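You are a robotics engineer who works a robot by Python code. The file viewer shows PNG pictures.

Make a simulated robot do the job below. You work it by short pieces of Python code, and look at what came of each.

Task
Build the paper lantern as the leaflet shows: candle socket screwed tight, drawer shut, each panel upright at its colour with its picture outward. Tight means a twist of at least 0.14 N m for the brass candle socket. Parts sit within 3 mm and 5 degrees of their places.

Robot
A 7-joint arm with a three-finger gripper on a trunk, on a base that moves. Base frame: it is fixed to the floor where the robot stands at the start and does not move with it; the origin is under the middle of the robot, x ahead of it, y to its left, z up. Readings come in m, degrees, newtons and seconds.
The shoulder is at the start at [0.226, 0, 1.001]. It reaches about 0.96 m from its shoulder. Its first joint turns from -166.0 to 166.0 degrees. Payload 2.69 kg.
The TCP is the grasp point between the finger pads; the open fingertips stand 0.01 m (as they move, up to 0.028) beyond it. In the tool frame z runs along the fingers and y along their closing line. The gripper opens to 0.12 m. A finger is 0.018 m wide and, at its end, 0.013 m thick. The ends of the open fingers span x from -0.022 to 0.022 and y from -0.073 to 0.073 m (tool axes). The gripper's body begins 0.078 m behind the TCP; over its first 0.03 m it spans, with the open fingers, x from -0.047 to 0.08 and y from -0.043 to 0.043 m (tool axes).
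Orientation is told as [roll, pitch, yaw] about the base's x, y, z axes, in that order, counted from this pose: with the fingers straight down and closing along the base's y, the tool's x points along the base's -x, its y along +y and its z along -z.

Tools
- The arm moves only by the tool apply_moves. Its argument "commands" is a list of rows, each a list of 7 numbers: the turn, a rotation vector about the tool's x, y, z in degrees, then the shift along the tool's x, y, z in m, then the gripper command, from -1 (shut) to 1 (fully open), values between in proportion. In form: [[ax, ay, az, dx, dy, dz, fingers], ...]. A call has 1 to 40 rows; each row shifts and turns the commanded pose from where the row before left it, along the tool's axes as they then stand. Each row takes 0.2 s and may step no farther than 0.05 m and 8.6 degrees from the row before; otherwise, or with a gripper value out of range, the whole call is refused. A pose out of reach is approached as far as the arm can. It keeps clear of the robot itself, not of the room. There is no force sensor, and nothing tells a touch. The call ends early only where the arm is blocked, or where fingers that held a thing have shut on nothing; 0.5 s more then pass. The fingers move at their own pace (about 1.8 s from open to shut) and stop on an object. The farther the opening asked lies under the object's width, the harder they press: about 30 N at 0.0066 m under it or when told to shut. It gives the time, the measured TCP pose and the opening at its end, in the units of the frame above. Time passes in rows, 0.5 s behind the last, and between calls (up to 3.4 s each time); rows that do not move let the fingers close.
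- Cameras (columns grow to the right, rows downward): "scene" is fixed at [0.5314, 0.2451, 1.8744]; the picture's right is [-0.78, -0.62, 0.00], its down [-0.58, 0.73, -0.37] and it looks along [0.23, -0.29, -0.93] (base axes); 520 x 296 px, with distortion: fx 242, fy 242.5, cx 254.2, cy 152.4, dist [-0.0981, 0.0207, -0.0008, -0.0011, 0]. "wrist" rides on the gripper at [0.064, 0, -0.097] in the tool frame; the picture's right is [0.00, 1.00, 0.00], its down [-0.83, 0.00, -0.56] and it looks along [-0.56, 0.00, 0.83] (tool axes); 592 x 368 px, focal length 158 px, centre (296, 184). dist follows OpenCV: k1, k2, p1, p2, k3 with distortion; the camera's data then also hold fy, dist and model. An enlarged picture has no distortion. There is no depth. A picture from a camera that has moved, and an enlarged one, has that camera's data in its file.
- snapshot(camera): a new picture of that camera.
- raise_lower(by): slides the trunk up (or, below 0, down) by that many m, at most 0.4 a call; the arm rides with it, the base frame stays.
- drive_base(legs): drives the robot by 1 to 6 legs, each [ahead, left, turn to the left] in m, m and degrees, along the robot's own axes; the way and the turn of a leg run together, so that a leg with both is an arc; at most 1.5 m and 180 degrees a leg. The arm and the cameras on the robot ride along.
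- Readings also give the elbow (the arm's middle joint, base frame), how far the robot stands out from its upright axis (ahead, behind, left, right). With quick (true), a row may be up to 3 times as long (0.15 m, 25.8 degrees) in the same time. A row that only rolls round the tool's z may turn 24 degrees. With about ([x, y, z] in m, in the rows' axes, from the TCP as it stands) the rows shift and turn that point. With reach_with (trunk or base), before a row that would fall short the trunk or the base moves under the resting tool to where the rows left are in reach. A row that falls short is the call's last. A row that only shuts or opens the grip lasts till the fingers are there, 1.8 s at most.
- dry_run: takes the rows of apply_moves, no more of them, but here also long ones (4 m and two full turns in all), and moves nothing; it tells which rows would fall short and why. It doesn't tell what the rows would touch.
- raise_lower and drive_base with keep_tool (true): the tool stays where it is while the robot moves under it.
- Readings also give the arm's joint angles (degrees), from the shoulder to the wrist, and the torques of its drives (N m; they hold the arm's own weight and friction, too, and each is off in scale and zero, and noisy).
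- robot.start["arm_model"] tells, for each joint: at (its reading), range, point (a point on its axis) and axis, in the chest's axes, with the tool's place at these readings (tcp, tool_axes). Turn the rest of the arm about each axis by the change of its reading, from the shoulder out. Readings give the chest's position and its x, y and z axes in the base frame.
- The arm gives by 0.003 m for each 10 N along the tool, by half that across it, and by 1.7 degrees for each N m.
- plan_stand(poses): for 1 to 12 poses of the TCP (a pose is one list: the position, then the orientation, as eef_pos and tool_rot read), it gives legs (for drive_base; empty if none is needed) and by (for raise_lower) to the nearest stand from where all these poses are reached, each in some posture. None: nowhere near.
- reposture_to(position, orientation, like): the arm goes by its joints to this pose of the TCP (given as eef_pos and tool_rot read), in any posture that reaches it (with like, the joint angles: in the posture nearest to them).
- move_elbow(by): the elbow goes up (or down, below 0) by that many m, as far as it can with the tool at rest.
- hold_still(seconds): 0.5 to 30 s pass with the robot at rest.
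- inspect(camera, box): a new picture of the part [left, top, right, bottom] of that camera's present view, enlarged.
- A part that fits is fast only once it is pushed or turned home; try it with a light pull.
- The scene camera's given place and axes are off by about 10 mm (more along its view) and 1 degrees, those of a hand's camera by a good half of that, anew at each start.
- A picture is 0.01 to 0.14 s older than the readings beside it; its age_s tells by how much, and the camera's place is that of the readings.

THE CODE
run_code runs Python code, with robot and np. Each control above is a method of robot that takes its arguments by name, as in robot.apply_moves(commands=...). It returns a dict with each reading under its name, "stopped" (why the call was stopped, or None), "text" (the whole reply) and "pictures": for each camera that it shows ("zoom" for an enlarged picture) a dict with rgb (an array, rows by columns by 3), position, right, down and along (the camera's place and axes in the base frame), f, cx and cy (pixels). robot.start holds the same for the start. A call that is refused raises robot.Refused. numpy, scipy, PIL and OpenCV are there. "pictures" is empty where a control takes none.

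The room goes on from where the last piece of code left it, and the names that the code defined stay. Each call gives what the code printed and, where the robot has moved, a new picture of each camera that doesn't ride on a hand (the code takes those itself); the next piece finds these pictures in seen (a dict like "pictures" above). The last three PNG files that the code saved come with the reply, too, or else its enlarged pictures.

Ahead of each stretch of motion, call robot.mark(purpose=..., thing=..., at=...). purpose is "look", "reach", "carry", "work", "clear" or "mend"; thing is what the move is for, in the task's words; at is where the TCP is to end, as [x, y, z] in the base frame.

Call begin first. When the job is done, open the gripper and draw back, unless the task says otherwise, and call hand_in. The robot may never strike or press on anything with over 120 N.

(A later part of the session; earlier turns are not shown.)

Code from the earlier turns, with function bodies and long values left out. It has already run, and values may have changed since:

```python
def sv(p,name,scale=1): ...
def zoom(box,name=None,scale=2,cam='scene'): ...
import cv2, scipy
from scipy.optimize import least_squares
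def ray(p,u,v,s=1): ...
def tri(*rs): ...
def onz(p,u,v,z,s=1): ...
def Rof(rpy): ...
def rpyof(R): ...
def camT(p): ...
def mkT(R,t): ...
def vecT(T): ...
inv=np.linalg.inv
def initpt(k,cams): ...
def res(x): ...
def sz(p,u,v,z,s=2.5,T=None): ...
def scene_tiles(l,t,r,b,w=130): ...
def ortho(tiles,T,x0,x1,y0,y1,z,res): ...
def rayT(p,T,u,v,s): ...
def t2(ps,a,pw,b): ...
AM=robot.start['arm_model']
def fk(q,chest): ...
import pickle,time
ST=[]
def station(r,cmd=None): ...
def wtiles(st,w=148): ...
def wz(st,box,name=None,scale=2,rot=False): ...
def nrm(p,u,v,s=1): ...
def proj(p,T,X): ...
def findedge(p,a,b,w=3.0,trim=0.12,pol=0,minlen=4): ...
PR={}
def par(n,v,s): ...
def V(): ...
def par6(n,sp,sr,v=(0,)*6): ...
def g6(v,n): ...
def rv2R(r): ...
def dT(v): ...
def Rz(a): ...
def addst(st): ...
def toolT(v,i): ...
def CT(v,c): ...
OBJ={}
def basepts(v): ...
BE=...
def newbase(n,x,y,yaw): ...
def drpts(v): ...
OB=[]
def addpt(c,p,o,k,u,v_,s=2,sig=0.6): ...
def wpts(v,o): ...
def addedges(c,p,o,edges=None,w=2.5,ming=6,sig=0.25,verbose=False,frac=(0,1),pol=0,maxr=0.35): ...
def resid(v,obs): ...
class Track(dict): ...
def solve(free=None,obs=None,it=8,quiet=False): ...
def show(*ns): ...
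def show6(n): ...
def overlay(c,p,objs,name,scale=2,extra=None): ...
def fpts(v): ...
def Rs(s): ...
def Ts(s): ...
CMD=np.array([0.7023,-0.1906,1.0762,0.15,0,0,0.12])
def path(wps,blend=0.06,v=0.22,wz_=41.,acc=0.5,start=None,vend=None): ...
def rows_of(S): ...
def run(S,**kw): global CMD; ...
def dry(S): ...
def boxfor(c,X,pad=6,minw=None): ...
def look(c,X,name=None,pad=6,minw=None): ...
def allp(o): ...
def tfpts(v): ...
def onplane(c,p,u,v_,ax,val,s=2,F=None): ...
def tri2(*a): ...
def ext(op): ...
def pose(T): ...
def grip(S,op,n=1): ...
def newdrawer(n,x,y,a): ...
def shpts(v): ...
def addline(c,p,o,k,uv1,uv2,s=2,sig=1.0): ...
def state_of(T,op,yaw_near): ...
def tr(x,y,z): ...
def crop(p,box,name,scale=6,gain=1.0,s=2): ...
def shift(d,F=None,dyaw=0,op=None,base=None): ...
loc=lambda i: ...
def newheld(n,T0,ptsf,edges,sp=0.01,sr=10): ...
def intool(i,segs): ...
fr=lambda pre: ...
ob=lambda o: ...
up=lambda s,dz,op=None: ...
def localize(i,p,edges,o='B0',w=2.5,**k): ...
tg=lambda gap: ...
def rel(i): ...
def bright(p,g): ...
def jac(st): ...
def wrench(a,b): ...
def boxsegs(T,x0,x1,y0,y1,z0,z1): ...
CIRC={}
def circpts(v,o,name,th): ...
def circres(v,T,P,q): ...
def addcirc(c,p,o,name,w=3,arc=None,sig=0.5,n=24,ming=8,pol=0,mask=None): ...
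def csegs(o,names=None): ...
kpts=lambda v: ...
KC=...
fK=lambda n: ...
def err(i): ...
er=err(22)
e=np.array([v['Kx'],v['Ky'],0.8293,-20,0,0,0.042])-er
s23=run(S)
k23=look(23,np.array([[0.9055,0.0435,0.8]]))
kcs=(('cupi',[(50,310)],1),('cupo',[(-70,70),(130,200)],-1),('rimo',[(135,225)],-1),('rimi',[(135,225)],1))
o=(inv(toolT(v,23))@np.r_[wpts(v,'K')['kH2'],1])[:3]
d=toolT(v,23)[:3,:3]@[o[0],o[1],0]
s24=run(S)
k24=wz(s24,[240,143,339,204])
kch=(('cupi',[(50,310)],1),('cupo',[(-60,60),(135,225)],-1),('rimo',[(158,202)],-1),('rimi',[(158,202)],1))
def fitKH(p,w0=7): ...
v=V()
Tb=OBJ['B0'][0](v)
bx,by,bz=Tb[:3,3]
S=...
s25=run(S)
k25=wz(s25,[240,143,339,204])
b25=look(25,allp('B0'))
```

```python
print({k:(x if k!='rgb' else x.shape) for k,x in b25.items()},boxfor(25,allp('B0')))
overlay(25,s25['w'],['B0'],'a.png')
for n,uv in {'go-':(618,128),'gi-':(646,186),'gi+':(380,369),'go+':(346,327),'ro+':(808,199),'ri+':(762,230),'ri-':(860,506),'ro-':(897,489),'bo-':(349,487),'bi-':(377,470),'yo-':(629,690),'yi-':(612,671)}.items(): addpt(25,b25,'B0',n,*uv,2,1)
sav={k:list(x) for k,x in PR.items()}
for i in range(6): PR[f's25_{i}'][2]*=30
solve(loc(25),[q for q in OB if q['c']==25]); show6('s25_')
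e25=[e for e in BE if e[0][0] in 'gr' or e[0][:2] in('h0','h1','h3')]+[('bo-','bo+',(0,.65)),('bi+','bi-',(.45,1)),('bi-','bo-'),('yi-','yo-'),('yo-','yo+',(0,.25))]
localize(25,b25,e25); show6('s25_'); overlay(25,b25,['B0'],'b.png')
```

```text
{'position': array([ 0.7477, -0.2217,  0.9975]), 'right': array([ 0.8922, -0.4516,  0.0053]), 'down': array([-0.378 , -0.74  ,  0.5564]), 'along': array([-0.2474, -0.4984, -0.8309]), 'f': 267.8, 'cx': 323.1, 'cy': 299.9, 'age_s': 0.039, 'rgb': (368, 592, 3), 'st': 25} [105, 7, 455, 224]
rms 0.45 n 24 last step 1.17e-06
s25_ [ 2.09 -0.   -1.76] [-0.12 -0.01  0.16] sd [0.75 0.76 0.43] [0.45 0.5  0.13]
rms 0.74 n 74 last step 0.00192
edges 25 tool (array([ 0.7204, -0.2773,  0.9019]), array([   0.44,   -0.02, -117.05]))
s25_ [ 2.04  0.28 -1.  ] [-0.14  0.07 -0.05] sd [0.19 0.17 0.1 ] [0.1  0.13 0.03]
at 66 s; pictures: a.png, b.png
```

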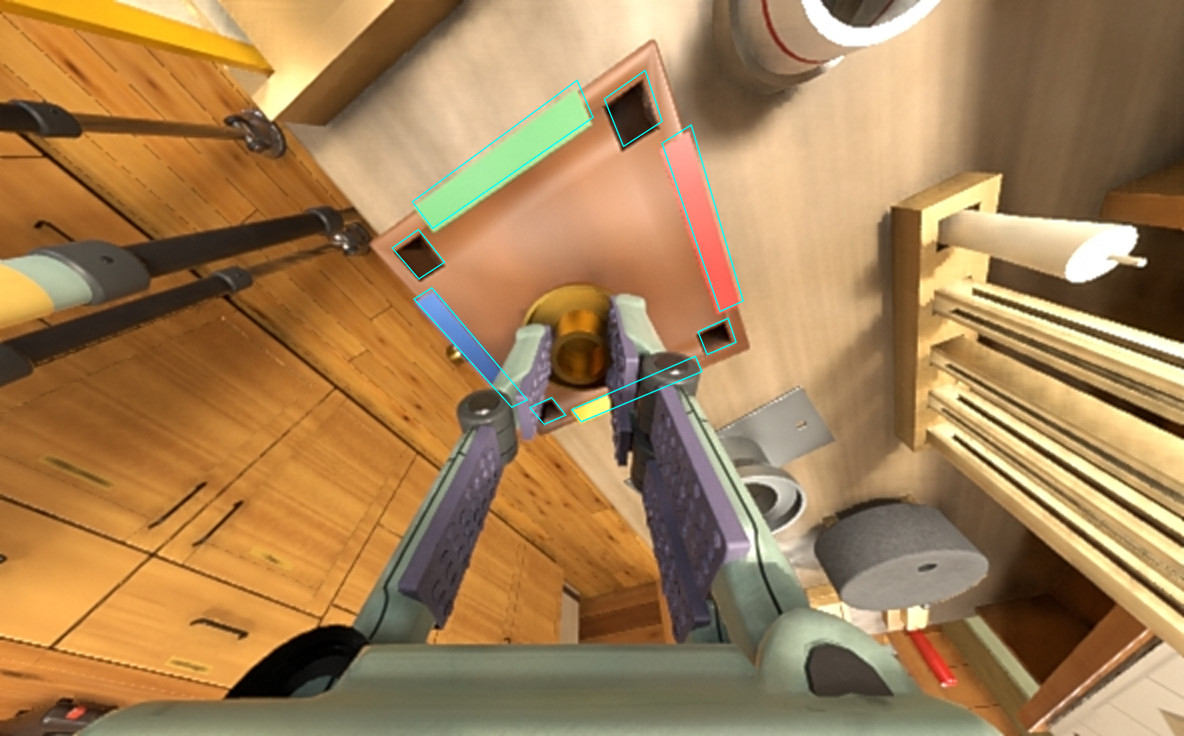

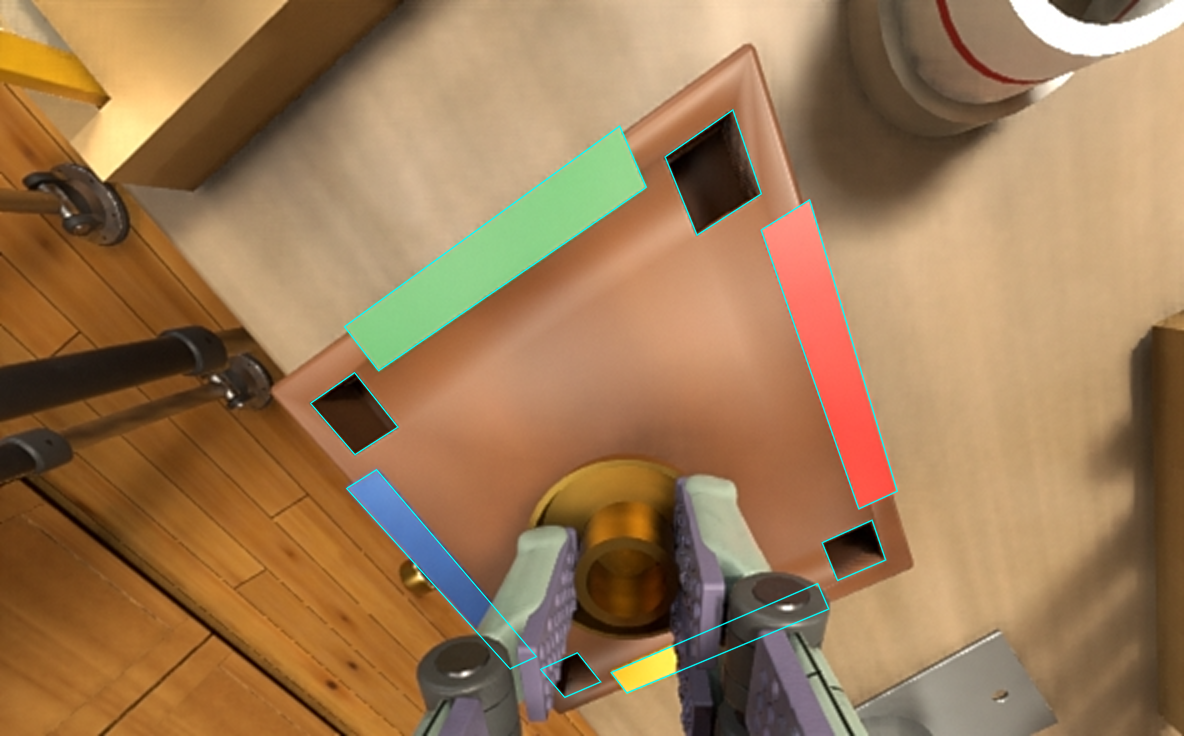

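```python
for i in range(6): PR[f's25_{i}'][2]/=30
for q in OB:
    if q['o']=='F': q['sg']*=2.5
OB[:]=[q for q in OB if q['o'] not in('D2','KH','DH') and not(q['o']=='B0' and q['k']==('d1','d2'))]
for q in OB:
    if q['o'][0]=='D': q['sg']*=3
t=time.time(); solve(); print(time.time()-t)
show6('X');show6('S');show('fw','fs','B0x','B0y','B0a','zt','bH','stud','hw','kR','kc','kci','kH1','kH2','tH','fzt')
for i in(0,1,2,3,4,5,6,7,8,10,12,13,22,23,25): show6(f's{i}_')
KH=fitKH(k24)
v=V(); Tb=OBJ['B0'][0](v); print('socket bottom rel base',(inv(Tb)@toolT(v,25)@KH)[:3,3],err(25))
overlay('T',bright(k25,0.6),[],'b.png',extra=csegs('KH',['rimo','cupo','cupi']))
```

```text
rms 0.73 n 1081 last step 0.0209
2.2704691886901855
X [ 3.94 -5.75  3.88] [ 0.3   0.39 -0.11] sd [0.22 0.41 0.67] [0.03 0.03 0.04]
S [-0.3  -6.14 -8.04] [ 0.04  0.05 -0.92] sd [2.42 2.07 1.25] [0.1  0.12 0.04]
fw=-0.0010(0.0007)  fs=-0.0009(0.0009)  B0x=0.7180(0.0002)  B0y=-0.2779(0.0002)  B0a=1.8661(0.0324)  zt=0.7803(0.0011)  bH=0.0445(0.0009)  stud=0.0091(0.0003)  hw=0.0089(0.0000)  kR=0.0260(0.0001)  kc=0.0125(0.0000)  kci=0.0094(0.0000)  kH1=0.0204(0.0009)  kH2=0.0325(0.0009)  tH=0.0064(0.0009)  fzt=0.0097(0.0004)
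s0_ [-0.28 -0.54 -0.44] [0.02 0.03 0.04] sd [0.2  0.18 0.24] [0.04 0.04 0.03]
s1_ [ 0.3   0.24 -0.21] [-0.03  0.05 -0.03] sd [0.26 0.23 0.2 ] [0.05 0.06 0.03]
s2_ [0.02 0.11 0.5 ] [-0.1  -0.    0.02] sd [0.24 0.26 0.27] [0.07 0.05 0.04]
s3_ [ 0.01  0.05 -0.26] [ 0.    0.   -0.07] sd [0.25 0.25 0.29] [0.09 0.09 0.08]
s4_ [-0.15 -0.31  0.02] [ 0.04 -0.05 -0.07] sd [0.28 0.29 0.31] [0.09 0.09 0.08]
s5_ [-0.29 -0.14 -0.11] [-0.01 -0.08 -0.03] sd [0.27 0.31 0.3 ] [0.09 0.09 0.08]
s6_ [ 0.38 -0.4   0.35] [ 0.03 -0.07 -0.  ] sd [0.19 0.22 0.22] [0.05 0.05 0.05]
s7_ [ 0.46 -0.87 -0.01] [0.05 0.   0.05] sd [0.16 0.13 0.14] [0.04 0.03 0.04]
s8_ [-0.31  0.58  0.38] [0.01 0.07 0.  ] sd [0.15 0.13 0.14] [0.04 0.03 0.04]
s10_ [ 0.02 -0.49 -0.27] [-0.03  0.01  0.02] sd [0.25 0.2  0.24] [0.06 0.07 0.05]
s12_ [-0.28 -0.2   0.22] [-0.02 -0.06  0.02] sd [0.19 0.2  0.2 ] [0.04 0.05 0.05]
s13_ [-0.12  0.1  -0.43] [ 0.02  0.05 -0.01] sd [0.16 0.13 0.14] [0.04 0.03 0.04]
s22_ [-0.24  0.07 -0.01] [ 0.01  0.03 -0.  ] sd [0.23 0.22 0.3 ] [0.08 0.08 0.1 ]
s23_ [-0.34  0.32  0.09] [ 0.11 -0.03  0.  ] sd [0.22 0.21 0.27] [0.07 0.08 0.1 ]
s25_ [ 0.7   0.06 -0.85] [-0.06  0.06 -0.05] sd [0.32 0.3  0.14] [0.07 0.08 0.04]
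rms 0.30 n 60 last step 3.81e-07
[27, 23, 5, 5] socket bottom in tool [0.0001 0.     0.0492] axis [-0.0004  0.0048 -1.    ] cup top [0.0001 0.0002 0.0167]
socket bottom rel base [ 0.0019 -0.0006  0.0278] [ 0.0008 -0.0009  0.0018 -0.0494 -0.1895 -0.309   0.    ]
at 66 s; pictures: b.png
```

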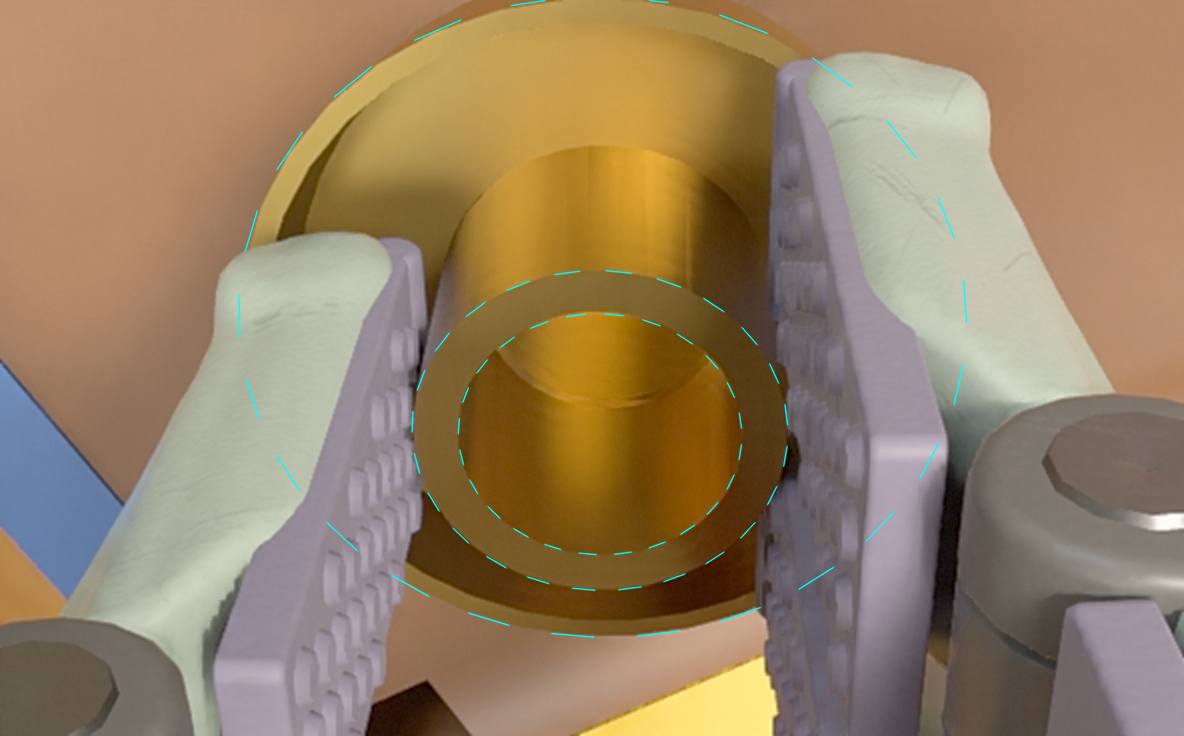

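```python
par('fw',0,1e-6);par('fs',0,1e-6); solve(); KH=fitKH(k24)
AP=[np.array(p) for p in AM['point']];AA=[np.array(a)/np.linalg.norm(a) for a in AM['axis']]
U_,_,V_=np.linalg.svd(np.array(AM['tool_axes']).T); TT0=mkT(U_@V_,AM['tcp'])
def fkj(q,ch):
    T=ch.copy(); ps=[];as_=[]
    for i in range(7):
        ps.append(T[:3,:3]@AP[i]+T[:3,3]); as_.append(T[:3,:3]@AA[i]); R=rv2R(AA[i]*np.radians(q[i]-AM['at'][i])); T=T@mkT(R,AP[i]-R@AP[i])
    T=T@TT0; ps=np.array(ps);as_=np.array(as_)
    return T,np.c_[np.cross(as_,T[:3,3]-ps),as_].T,ps
def twist(Ta,Tb_): return np.r_[Ta[:3,3]-Tb_[:3,3],cv2.Rodrigues(Ta[:3,:3]@Tb_[:3,:3].T)[0].ravel()]
def ik(T,q,ch):
    q=np.array(q,float)
    for _ in range(4):
        Tq,J,_p=fkj(q,ch); q+=np.degrees(np.linalg.pinv(J)@twist(T,Tq))
    return q
def jpath(S,q0,ch,q1=None):
    Q=[ik(Ts(S[0]),q0,ch)]
    for s in S[1:]: Q.append(ik(Ts(s),Q[-1],ch))
    Q=np.array(Q)
    if q1 is not None:
        d=ik(Ts(S[-1]),q1,ch)-Q[-1]; u=np.r_[0,np.cumsum(np.linalg.norm(np.diff(Q,axis=0),axis=1)+1e-6)]; u/=u[-1]
        Q2=np.array([ik(Ts(s),q+d*k,ch) for s,q,k in zip(S,Q,u)]); return Q2,d
    return Q
CH=mkT(Rz(0.13),[0.319,0.05,1.0005])
c_=lambda i:ST[i]['cmd'].copy()
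atz=lambda s,z:np.r_[s[:2],z,s[3:]]
ST[1]['cmd']=np.array([0.7023,-0.1906,1.0762,0.15,0,0,0.12])
e10=up(c_(10),-.008); w2_=e10.copy(); w2_[:3]=[0.575,-0.41,0.835]; w2_[4:6]*=0.8; dn_=up(c_(10),-.0092); mid_=(dn_+c_(11))/2; mid_[2]+=.003
WP={2:([[0.76,0.15,1.05,185,0,0,0.095]],.1),3:([atz(c_(3),.86)],.03),4:([atz(c_(3),.835),atz(c_(3),.856)],.012),5:([atz(c_(5),.84)],.008),
6:([[0.88,0.32,0.90,280,0,0,.054],[0.80,0.20,1.03,215,0,0,.054],[0.685,-0.10,1.03,105,0,0,.054],[0.59,-0.265,1.01,40,0,0,.054]],.06),
10:([shift([-0.04,0,0.001],Tb,base=c_(9)),w2_,shift([-0.02,0,0.022],base=e10)],.015),11:([dn_,mid_],.002),
13:([shift([-0.01,0,0.012],base=c_(12)),shift([-0.112,0,0.012],base=c_(12)),shift([-0.022,0,0.001],Tb,base=c_(13))],.014),
22:([shift([-0.016,0,0.002],Tb,base=c_(21)),[0.60,-0.30,0.92,0,0,0,0.055],[0.70,-0.19,1.02,-5,0,0,0.064],[0.885,0.048,1.02,-17,0,0,0.064]],.035),23:([up(c_(23),.035)],.015),
25:([[0.903,0.047,0.90,-20,0.2,0,.019],[0.885,0.05,1.035,-8,0,0,.019],[0.745,-0.21,1.035,165,0,0,.019],[bx,by,0.96,228,0,0,.019]],.025)}
for i in range(2,26):
    w,b=WP.get(i,([],0.01)); st=ST[i]; st['S']=path(list(w)+[c_(i)],blend=b,start=c_(i-1)) if np.abs(c_(i)-c_(i-1))[:6].max()>0 else np.array([c_(i-1),c_(i)]); st['CH']=CH; st['stand']=0
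    st['Q'],d=jpath(st['S'],ST[i-1]['r']['joint angles'],CH,st['r']['joint angles'])
    if i in(2,4,5,6,7,8,10,13,19,20,22,23,25): print(i,'null drift',np.round(d,1))
def play(Q,e,d):
    for a,b in zip(Q[:-1],Q[1:]): e=np.clip(e-(b-a),-d,d)
    return e
FREE=[2,4,5,6,7,8,10,12,13,22,23,25]
def fitplay(verbose=True):
    global PD,PB,PO
    v=V(); D={i:(twist(toolT(v,i),Ts(ST[i]['cmd'])),fkj(ST[i]['Q'][-1],ST[i]['CH'])[1]) for i in FREE}; ns=max(ST[i]['stand'] for i in range(2,len(ST)) if 'Q' in ST[i])+1
    def f(x,pr=False):
        d=np.abs(x[:7]); e=np.zeros(7); r=[]
        for st in ST[2:]:
            if 'Q' not in st: continue
            e=play(st['Q'],e,d); st['e']=e
            if st['i'] in D:
                tw,J=D[st['i']]; o=x[14+4*st['stand']:18+4*st['stand']]; m=tw-J@np.radians(e+x[7:14])-np.r_[o[:3],0,0,o[3]]; r.append(m/np.r_[[.0003]*3,[.001]*3])
                if pr: print(st['i'],np.round(tw[:3]*1000,1),np.round(np.degrees(tw[3:]),2),'res',np.round(m[:3]*1000,1),np.round(np.degrees(m[3:]),2))
        return np.r_[np.concatenate(r),(x[:7]-.07)/.07,x[7:14]/.1,x[14:]/np.tile([.001,.001,.001,.004],ns)]
    s=least_squares(f,np.r_[[.07]*7,np.zeros(7+4*ns)],loss='soft_l1',x_scale=np.r_[[.05]*14,[.001]*4*ns]); f(s.x,verbose); PD=np.abs(s.x[:7]);PB=s.x[7:14];PO=s.x[14:].reshape(-1,4); print('play',PD,'bias',PB,'off',PO)
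fitplay()
```

```text
rms 0.72 n 1141 last step 0.0206
rms 0.29 n 60 last step 2.12e-07
[27, 23, 5, 5] socket bottom in tool [0.0001 0.     0.0493] axis [-0.0003  0.0048 -1.    ] cup top [0.0001 0.0002 0.0166]
2 null drift [ -3.3 -18.8 -21.7   0.   20.8  15.9 -10.4]
4 null drift [ 0.   0.2  0.2  0.  -0.2 -0.2  0.1]
5 null drift [ 0.   0.1  0.1  0.  -0.1 -0.1  0. ]
6 null drift [-1.   2.8  1.3 -0.  -1.3 -2.8  1.1]
7 null drift [-0.   0.4  0.2 -0.  -0.2 -0.3  0.1]
8 null drift [-0.  0.  0.  0. -0. -0.  0.]
10 null drift [ 0.  -0.2 -0.2  0.   0.2  0.2 -0.1]
13 null drift [-0.  -7.5 -3.6  0.   4.   7.3 -2.1]
19 null drift [-0.  0.  0. -0. -0. -0.  0.]
20 null drift [ 0.   0.1  0.1 -0.  -0.1 -0.1  0. ]
22 null drift [ -4.7  15.4  12.1  -0.  -11.8 -15.9   2.5]
23 null drift [ 0. -0. -0.  0.  0.  0. -0.]
25 null drift [-17.  -44.8 -46.3   0.   45.   34.3 -33.2]
2 [-0.7  0.1 -0.5] [0.06 0.2  0.38] res [-0.6 -0.1 -1.8] [0.05 0.18 0.18]
4 [-0.   0.5  0.8] [0.11 0.1  0.19] res [ 0.   0.1 -0.1] [ 0.1   0.07 -0.01]
5 [0.4 1.4 0.7] [0.05 0.13 0.42] res [ 0.5  0.9 -0.6] [0.02 0.1  0.21]
6 [ 1.1 -0.1  0.4] [-0.05 -0.1   0.08] res [ 0.5  0.1 -0.6] [-0.12 -0.07 -0.11]
7 [-0.   0.1  0.4] [ 0.27 -0.01  0.16] res [-0.5  0.3 -0.6] [0.2  0.03 0.02]
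8 [ 0.4 -0.2  1.2] [ 0.27 -0.06  0.2 ] res [0.1 0.2 0.2] [ 0.25 -0.08  0.05]
10 [ 0.6 -0.5  1.1] [-0.2  -0.03  0.09] res [ 0.3 -0.1 -0.2] [-0.2  -0.02 -0.05]
12 [0.4 0.  2.2] [-0.23  0.11  0.26] res [-0.3  0.2  1.1] [-0.24  0.11  0.06]
13 [-0.7 -1.   1.3] [0.07 0.07 0.31] res [-1.  -0.6  0.2] [0.06 0.06 0.15]
22 [ 1.7 -0.1  1.7] [-0.3   0.03  0.08] res [1.5 0.1 0.5] [-0.34 -0.   -0.06]
23 [-0.1 -0.4  1.8] [-0.1   0.07  0.08] res [-0.4 -0.6  0.7] [-0.15  0.04 -0.09]
25 [ 0.8 -0.8  1.8] [-0.19 -0.31 -0.05] res [ 0.2 -0.9  0.6] [-0.24 -0.3  -0.25]
play [0.0249 0.0297 0.     0.0003 0.0259 0.0351 0.0003] bias [-0.0097  0.0421  0.0359 -0.0471 -0.0301 -0.0229  0.0384] off [[ 0.0002 -0.0003  0.001   0.0026]]
at 66 s; pictures: none, as the robot has not moved
```

```python
def run(S,**kw):
    global CMD
    r=robot.apply_moves(commands=rows_of(S),**kw); CMD=S[-1].copy()
    if r['stopped']: print('STOPPED',r['text'])
    st=station(r,CMD); addst(st); st['S']=S; return st
v=V(); Tb=OBJ['B0'][0](v); o=(inv(Tb)@toolT(v,25)@KH)[:3,3]; print(o)
S=path([shift([-o[0],-o[1],-0.008],Tb),shift([-o[0],-o[1],0.012-o[2]],Tb)],v=0.03,blend=0.003)
s26=run(S)
def kmeas(i,edges=None,name='b.png'):
    p=look(i,allp('B0')); localize(i,p,edges or e25,w=4); overlay(i,p,['B0'],name)
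    M=inv(Tb)@toolT(V(),i)@KH; print('socket bottom rel base',M[:3,3],'axis',M[:3,2],'err',err(i)); return M[:3,3]
o=kmeas(26)
```

```text
[ 0.0019 -0.0006  0.0276]
st 26 t 66.9 stop None pos [0.7164, -0.2782, 0.8867] rot [0.3, -0.1, -117.3] | cam-> [ 0.7164 -0.2763  0.8866] [   0.29   -0.07 -116.97] open 0.025
   q [-11.3, 109.6, 84.1, 112.7, 70.0, 87.6, -164.6] tau [-0.86, 14.9, -11.51, -2.63, 0.1, 0.11, -0.13] elbow [0.7556, 0.0785, 1.1272] trunk 0.035
   cmd [  0.7168  -0.277    0.8844 243.       0.       0.       0.019 ]
rms 0.78 n 50 last step 0.00736
edges 25 tool (array([ 0.7168, -0.2777,  0.8865]), array([   0.35,   -0.05, -117.16]))
socket bottom rel base [-0.0008  0.0001  0.0123] axis [-0.0009  0.0011  1.    ] err [-0.     -0.0007  0.0021 -0.1616 -0.2063 -0.2921  0.    ]
at 67 s; pictures: scene, b.png
```

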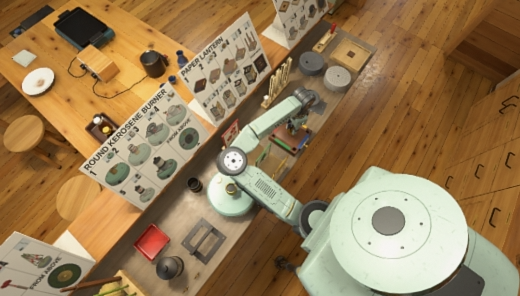

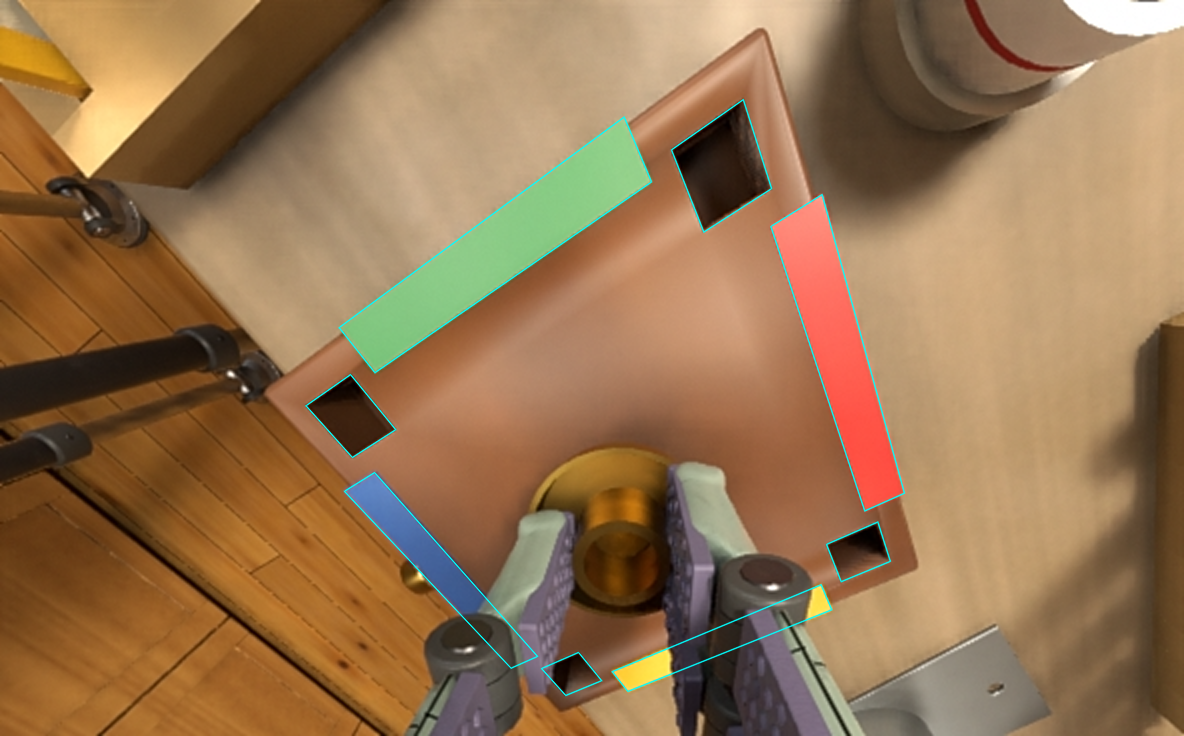

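```python
S=path([shift([0.0007,-0.0001,-0.002],Tb),shift([0.0007,-0.0001,-0.006],Tb)],v=0.01,blend=0.0005)
robot.mark(purpose='work',thing='candle socket',at=[float(x) for x in S[-1,:3]])
s27=run(S); o=kmeas(27); print(wrench(s27,s26))
k27=wz(s27,[240,143,339,204]); overlay('T',bright(k27,0.6),[],'a.png',extra=csegs('KH',['rimo','cupo','cupi']))
zs=look('S',np.array([[bx,by,0.85]]),'c.png')
```

```text
st 27 t 68.2 stop None pos [0.7171, -0.2761, 0.8803] rot [0.3, -0.2, -117.3] | cam-> [ 0.7182 -0.2764  0.8798] [   0.28   -0.01 -116.97] open 0.025
   q [-11.4, 109.2, 84.7, 113.0, 70.5, 87.0, -164.6] tau [-0.67, 14.88, -11.19, -2.85, 0.06, 0.22, -0.22] elbow [0.7588, 0.0854, 1.1226] trunk 0.035
   cmd [  0.7175  -0.2771   0.8784 243.       0.       0.       0.019 ]
rms 0.73 n 50 last step 0.000586
edges 25 tool (array([ 0.718 , -0.2771,  0.8806]), array([   0.28,   -0.1 , -117.14]))
socket bottom rel base [0.0003 0.0007 0.0064] axis [0.0007 0.0012 1.    ] err [ 0.0005 -0.      0.0022 -0.1361 -0.215  -0.1998  0.    ]
[ 0.4356 -1.4325 -0.2692  0.4523  0.1137  0.0906]
at 68 s; pictures: scene, b.png, a.png, c.png
```

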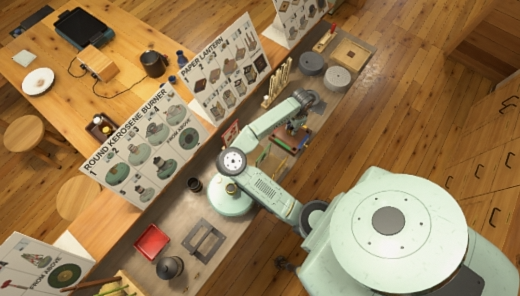

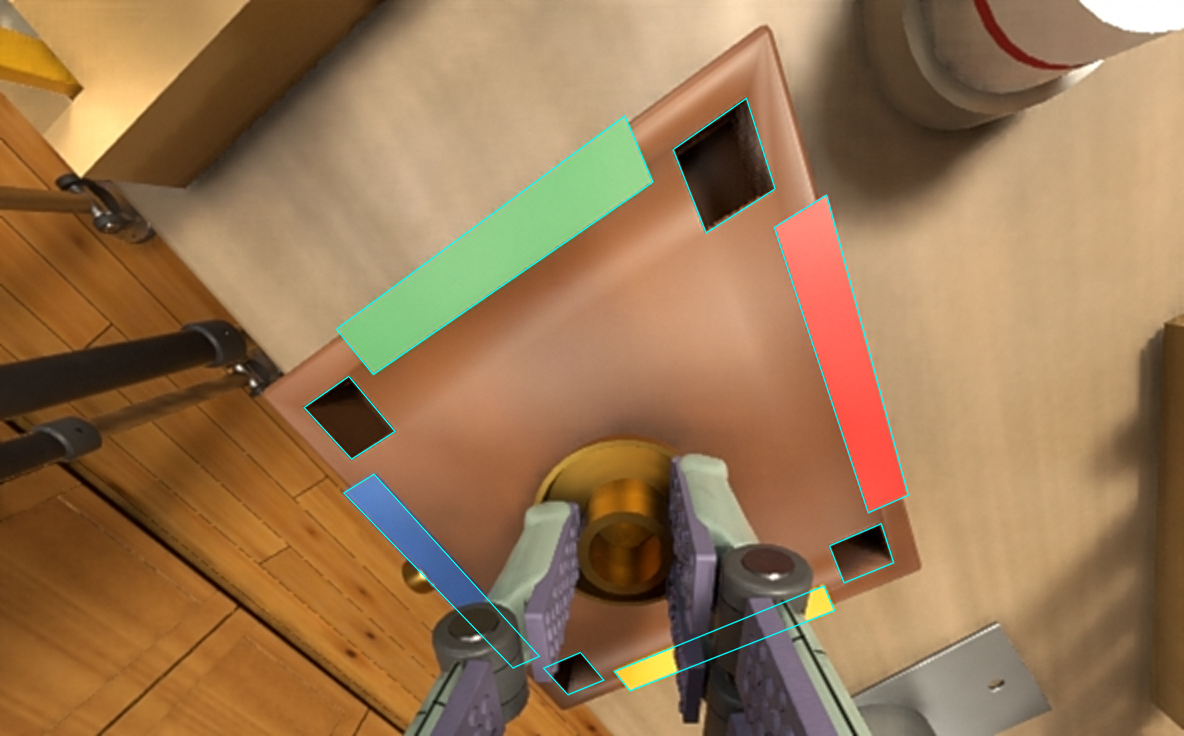

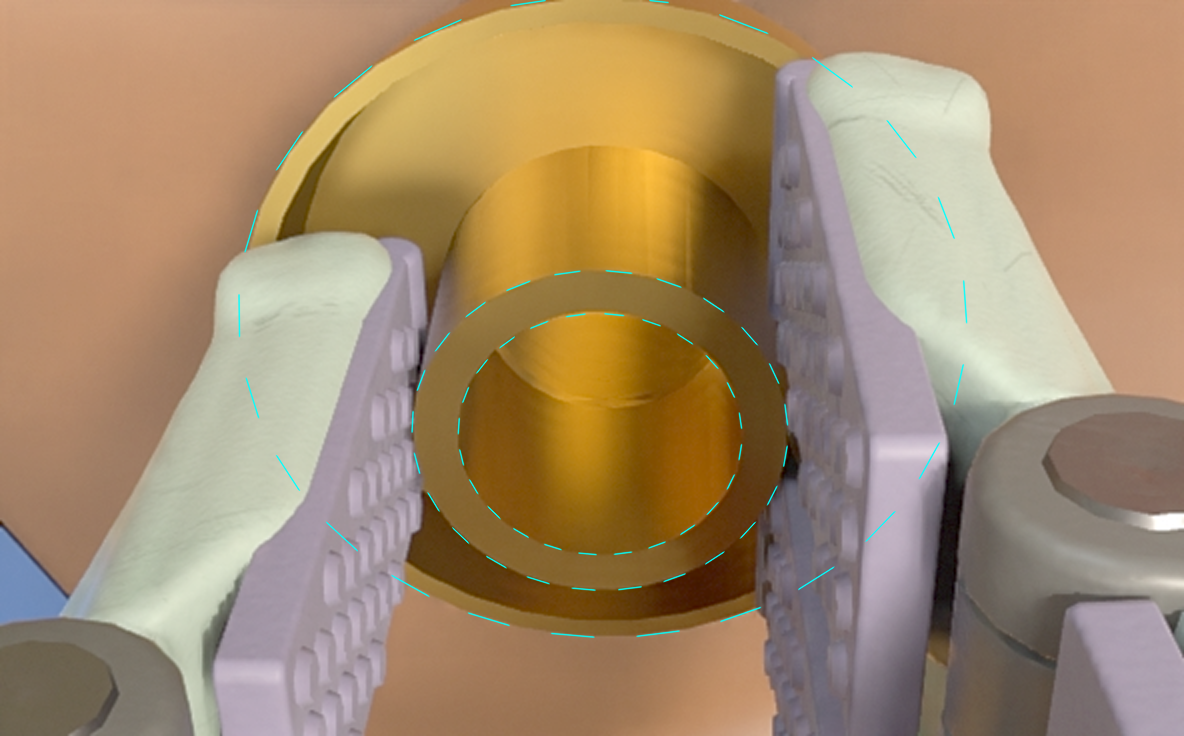

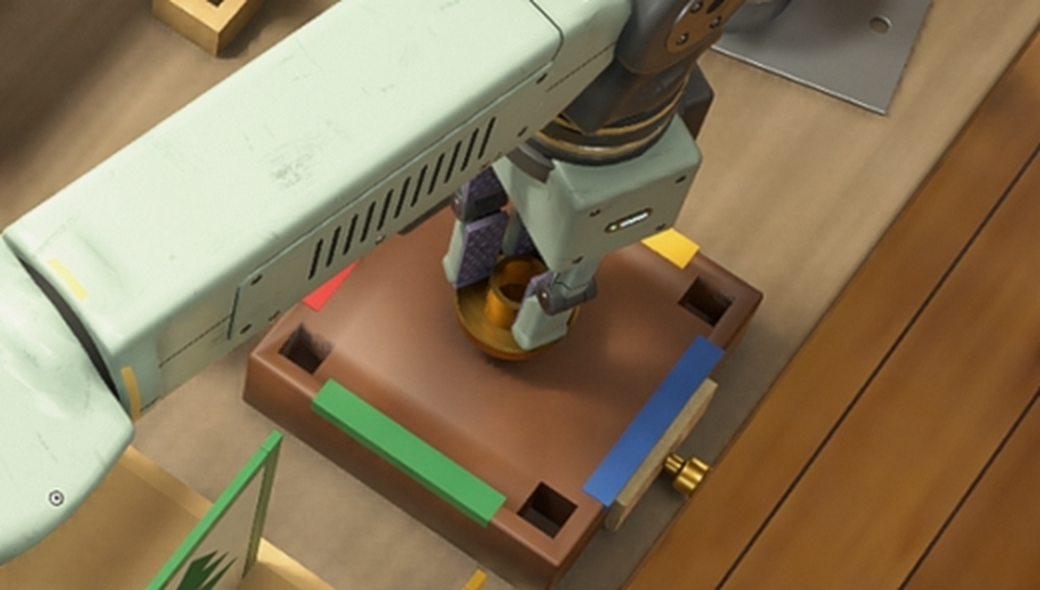

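```python
S=path([shift([-0.0001,-0.0004,-0.004],Tb)],v=0.01)
s28=run(S); o=kmeas(28); print(wrench(s28,s27))
k28=wz(s28,[240,143,339,204]); overlay('T',bright(k28,0.6),[],'a.png',extra=csegs('KH',['rimo','cupo','cupi']))
```

```text
st 28 t 69.0 stop None pos [0.7173, -0.2772, 0.8806] rot [0.3, -0.2, -117.3] | cam-> [ 0.718  -0.2762  0.879 ] [   0.36   -0.06 -117.06] open 0.025
   q [-11.2, 109.1, 85.0, 113.0, 70.7, 86.9, -164.7] tau [-0.03, 12.56, -8.61, -2.39, -0.01, -0.02, -0.07] elbow [0.7591, 0.0825, 1.1216] trunk 0.035
   cmd [  0.7174  -0.2775   0.8744 243.       0.       0.       0.019 ]
rms 0.69 n 50 last step 0.000741
edges 25 tool (array([ 0.7178, -0.2775,  0.8792]), array([   0.3 ,   -0.13, -117.15]))
socket bottom rel base [0.0002 0.0003 0.005 ] axis [0.0006 0.0019 1.    ] err [ 0.0004  0.      0.0048 -0.153  -0.2537 -0.2073  0.    ]
[ 1.2151 -2.9385 -7.6531  0.4636  0.4136 -0.1503]
at 69 s; pictures: scene, b.png, a.png
```

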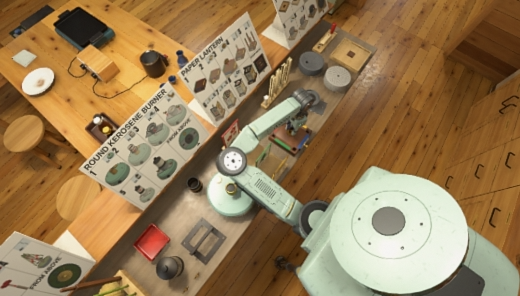

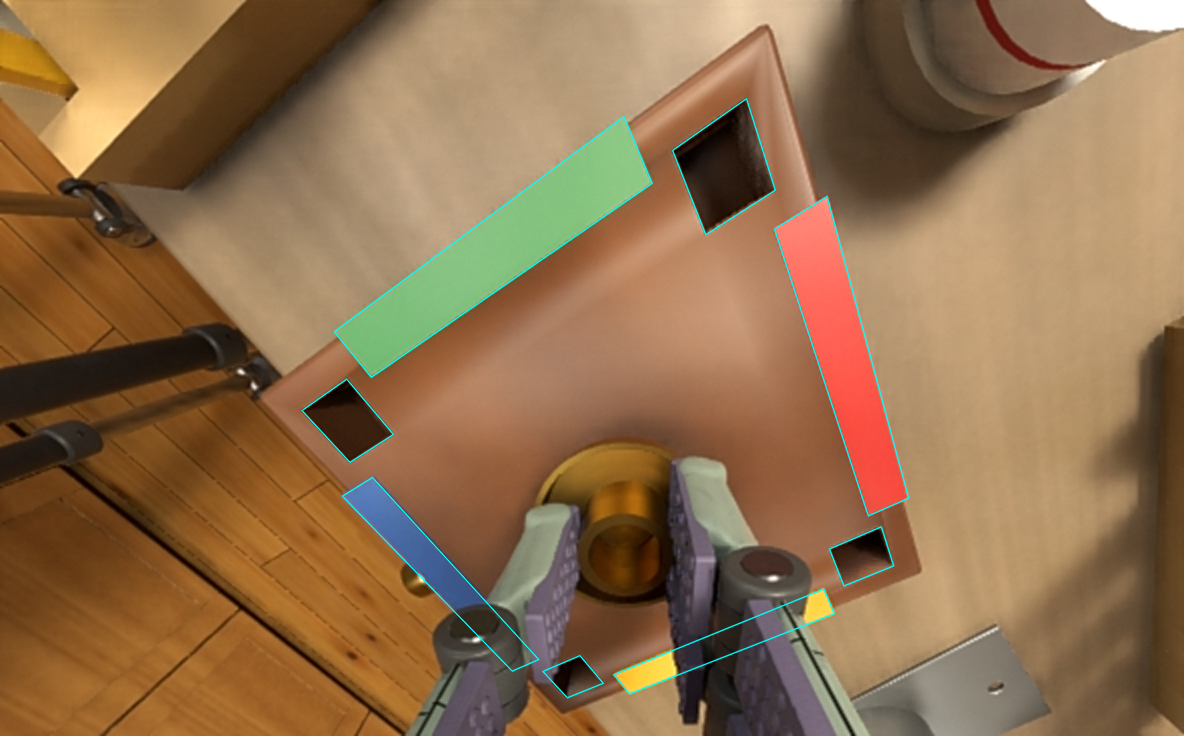

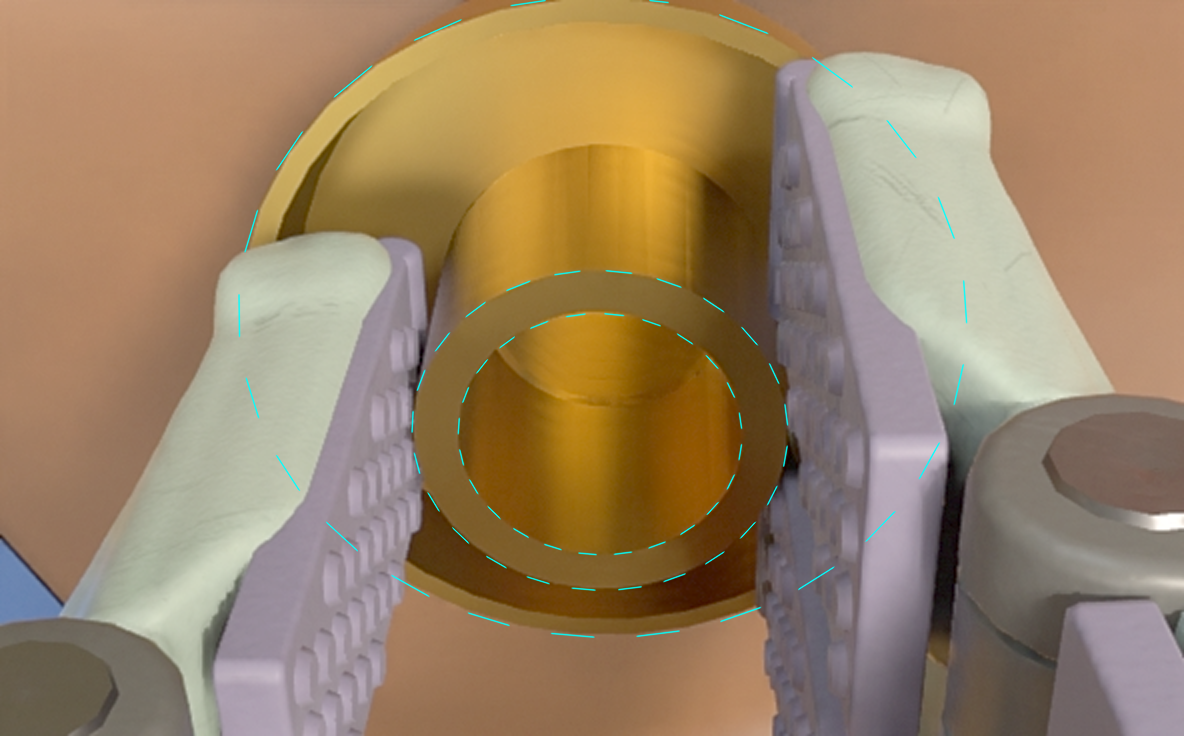

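```python
def mkmask(polys):
    m=np.zeros((736,1184),np.uint8)
    for p in polys: cv2.fillPoly(m,[np.array(p,np.int32)],1)
    m[622:]=1; return cv2.dilate(m,np.ones((9,9),np.uint8))
LF=[(517,322),(565,322),(560,440),(510,500),(455,630),(358,640),(440,480),(456,398)]; RF=[(598,293),(646,293),(698,358),(810,610),(900,700),(655,640),(600,470)]
MASK=mkmask([LF,RF,[(582+60*np.cos(a),336+53*np.sin(a)) for a in np.linspace(0,6.28,20)]])
OCC=[]  # (T, lo, hi) boxes in the room that hide edges
def hidden(o,X,boxes):
    h=np.zeros(len(X),bool)
    for T,lo,hi in boxes:
        a=(o-T[:3,3])@T[:3,:3]; d=(X-o)@T[:3,:3]+1e-12; t0=(np.array(lo)-a)/d;t1=(np.array(hi)-a)/d
        tn=np.minimum(t0,t1).max(1);tf_=np.maximum(t0,t1).min(1); h|=(tn<tf_)&(tn<0.999)&(tf_>0)
    return h
def visedges(i,o='B0',edges=None,boxes=None,mask=None):
    v=V();P=wpts(v,o);T=CT(v,i);out=[];u=np.linspace(0,1,41); mask=MASK if mask is None else mask
    for e in edges or OBJ[o][2]:
        X=P[e[0]]+u[:,None]*(P[e[1]]-P[e[0]]); uv,d=proj(ST[0]['w'],T,X); k=np.round(uv*2+.5).astype(int)
        ok=(d>0)&(k[:,0]>4)&(k[:,0]<1180)&(k[:,1]>4)&(k[:,1]<732); ok[ok]=mask[k[ok,1],k[ok,0]]==0
        ok&=~hidden(T[:3,3],X,OCC if boxes is None else boxes)
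        best=(0,0);s=None
        for j in range(42):
            if j<41 and ok[j]: s=j if s is None else s
            elif s is not None:
                if j-1-s>best[1]-best[0]: best=(s,j-1)
                s=None
        if best[1]-best[0]>=4: out.append((e[0],e[1],(u[best[0]],u[best[1]])))
    return out
def roll(deg,op=None,step=24.):
    n=int(np.ceil(abs(deg)/step-1e-6))+1; w=np.r_[0.5,np.ones(n-2),0.5] if n>2 else np.ones(1); y=np.r_[0,np.cumsum(w)]/w.sum()*deg
    S=np.tile(CMD,(len(y),1)); S[:,3]-=y
    if op is not None: S[1:,6]=op
    return S
s29=run(roll(167.9)); o=kmeas(29,visedges(29)); print(wrench(s29,s27))
k29=wz(s29,[240,143,339,204]); overlay('T',bright(k29,0.6),[],'a.png',extra=csegs('KH',['rimo','cupo','cupi']))
```

```text
st 29 t 71.0 stop None pos [0.7179, -0.2775, 0.8788] rot [-0.2, 0.2, 75.2] | cam-> [ 0.7178 -0.2773  0.8792] [-0.22  0.14 75.41] open 0.025
   q [-9.3, 97.0, 77.4, 112.8, 78.7, 98.6, -0.2] tau [0.49, 13.63, -9.94, -0.28, -0.76, 0.02, -0.12] elbow [0.7775, 0.0726, 1.0512] trunk 0.035
   cmd [ 0.7174 -0.2775  0.8744 75.1     0.      0.      0.019 ]
rms 0.97 n 48 last step 0.00233
edges 24 tool (array([ 0.7179, -0.278 ,  0.8785]), array([-0.24,  0.14, 75.33]))
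socket bottom rel base [ 0.0001 -0.0004  0.0044] axis [-0.0078  0.0053  1.    ] err [ 0.0005 -0.0005  0.0041  0.2348 -0.1992 -0.1946  0.    ]
[-6.1744  3.2281 -4.5872 -0.743  -0.6187 -0.0996]
at 71 s; pictures: scene, b.png, a.png
```

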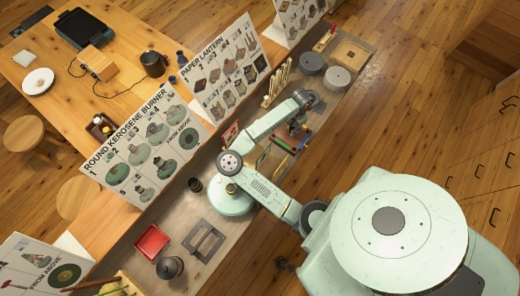

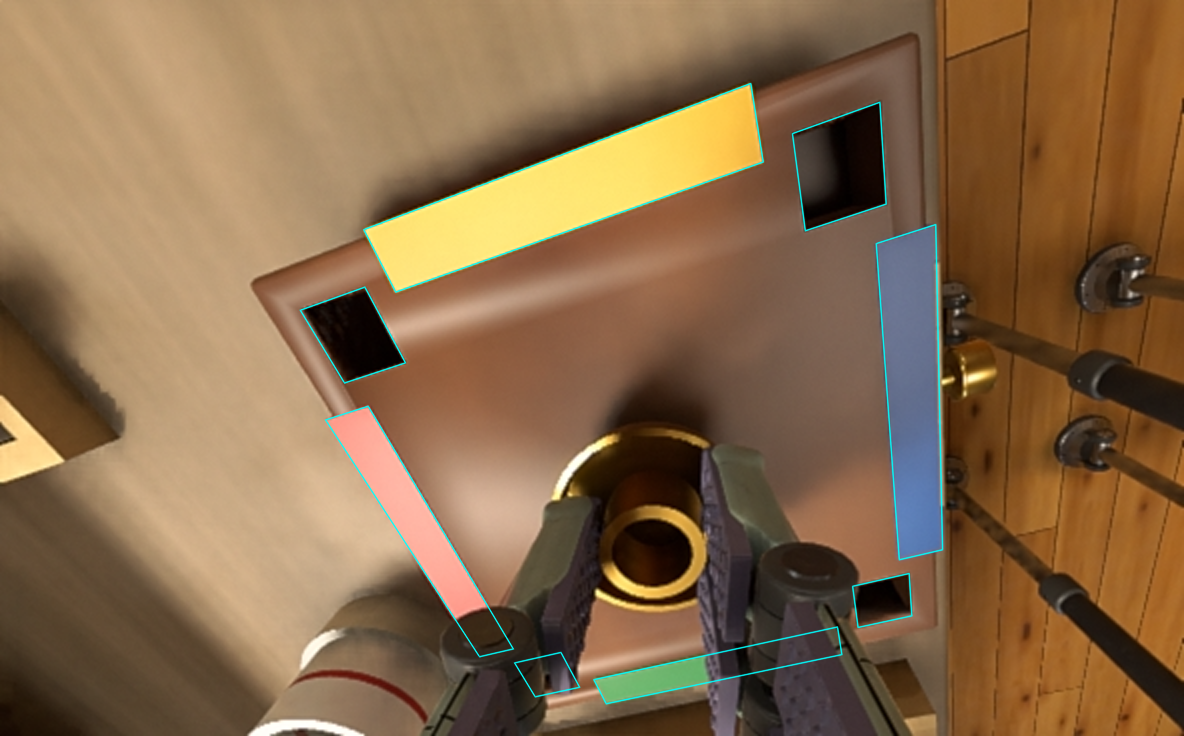

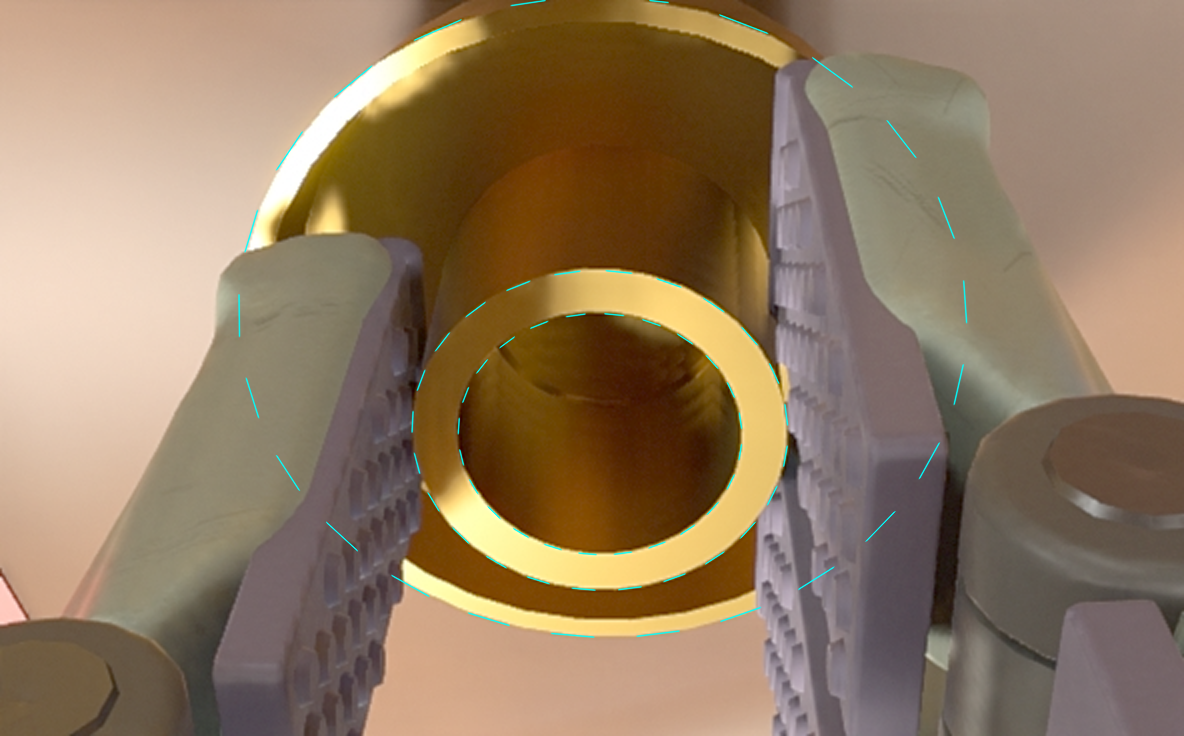

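```python
Q=jpath(s29['S'],s28['r']['joint angles'],CH); print(Q[-1],fkj(Q[-1],CH)[2][3])
Q=jpath(roll(160),s29['r']['joint angles'],CH); print(Q[-1],fkj(Q[-1],CH)[2][3])
v=V(); print('knob end x rel base',onplane(29,s29['pics'][0],996,372,2,-0.0235,F=Tb))
print(s29['r']['text'])
```

```text
[ -8.6745  94.2896  76.2099 112.9308  80.53   100.938   -0.6542] [0.7784 0.0712 1.0358]
[ -7.0614  88.5115  72.2676 112.9346  84.3161 106.8879 158.5441] [0.7805 0.062  1.0019]
knob end x rel base [-0.1049  0.0027 -0.0235]
t: 71.0
eef_pos: [0.7179, -0.2775, 0.8788]
tool_rot: [-0.2, 0.2, 75.2]
opening: 0.025
joint angles: [-9.3, 97.0, 77.4, 112.8, 78.7, 98.6, -0.2]
joint torques: [0.49, 13.63, -9.94, -0.28, -0.76, 0.02, -0.12]
elbow: [0.7775, 0.0726, 1.0512]
joints allow a turn about the tool's z of: [170.0, -180.0]
trunk travel left (down, up): [-0.578, 0.035]
robot x, y, heading: [0.1948, 0.0485, 0.1]
stands out: [0.647, 0.306, 0.306, 0.415]
chest position: [0.3187, 0.0488, 1.0008]
chest axes: [[1.0, 0.0023, 0.0], [-0.0023, 1.0, -0.0001], [0.0, 0.0001, 1.0]]
at 71 s; pictures: none, as the robot has not moved
```

```python
s30=run(roll(165)); o=kmeas(30,visedges(30)); print(wrench(s30,s29))
k30=wz(s30,[240,143,339,204]); overlay('T',bright(k30,0.6),[],'a.png',extra=csegs('KH',['rimo','cupo','cupi']))
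```

```text
st 30 t 73.0 stop None pos [0.7178, -0.2773, 0.8771] rot [0.0, 0.1, -90.2] | cam-> [ 0.7184 -0.2777  0.8787] [ -0.1   -0.09 -90.03] open 0.025
   q [-8.9, 95.3, 76.5, 112.9, 79.7, 100.1, 164.8] tau [-0.12, 14.02, -9.91, -1.23, -0.04, -0.08, -0.09] elbow [0.7821, 0.0725, 1.0434] trunk 0.035
   cmd [  0.7174  -0.2775   0.8744 -89.9      0.       0.       0.019 ]
rms 0.97 n 44 last step 0.00557
edges 22 tool (array([ 0.7177, -0.2777,  0.8783]), array([  0.05,  -0.14, -90.1 ]))
socket bottom rel base [-0.0002  0.0002  0.0041] axis [0.004  0.0021 1.    ] err [ 0.0003 -0.0002  0.0039 -0.2002 -0.1445 -0.0506  0.    ]
[ 2.9678 -1.1924 -0.3638 -0.011   0.013  -0.0301]
at 73 s; pictures: scene, b.png, a.png
```

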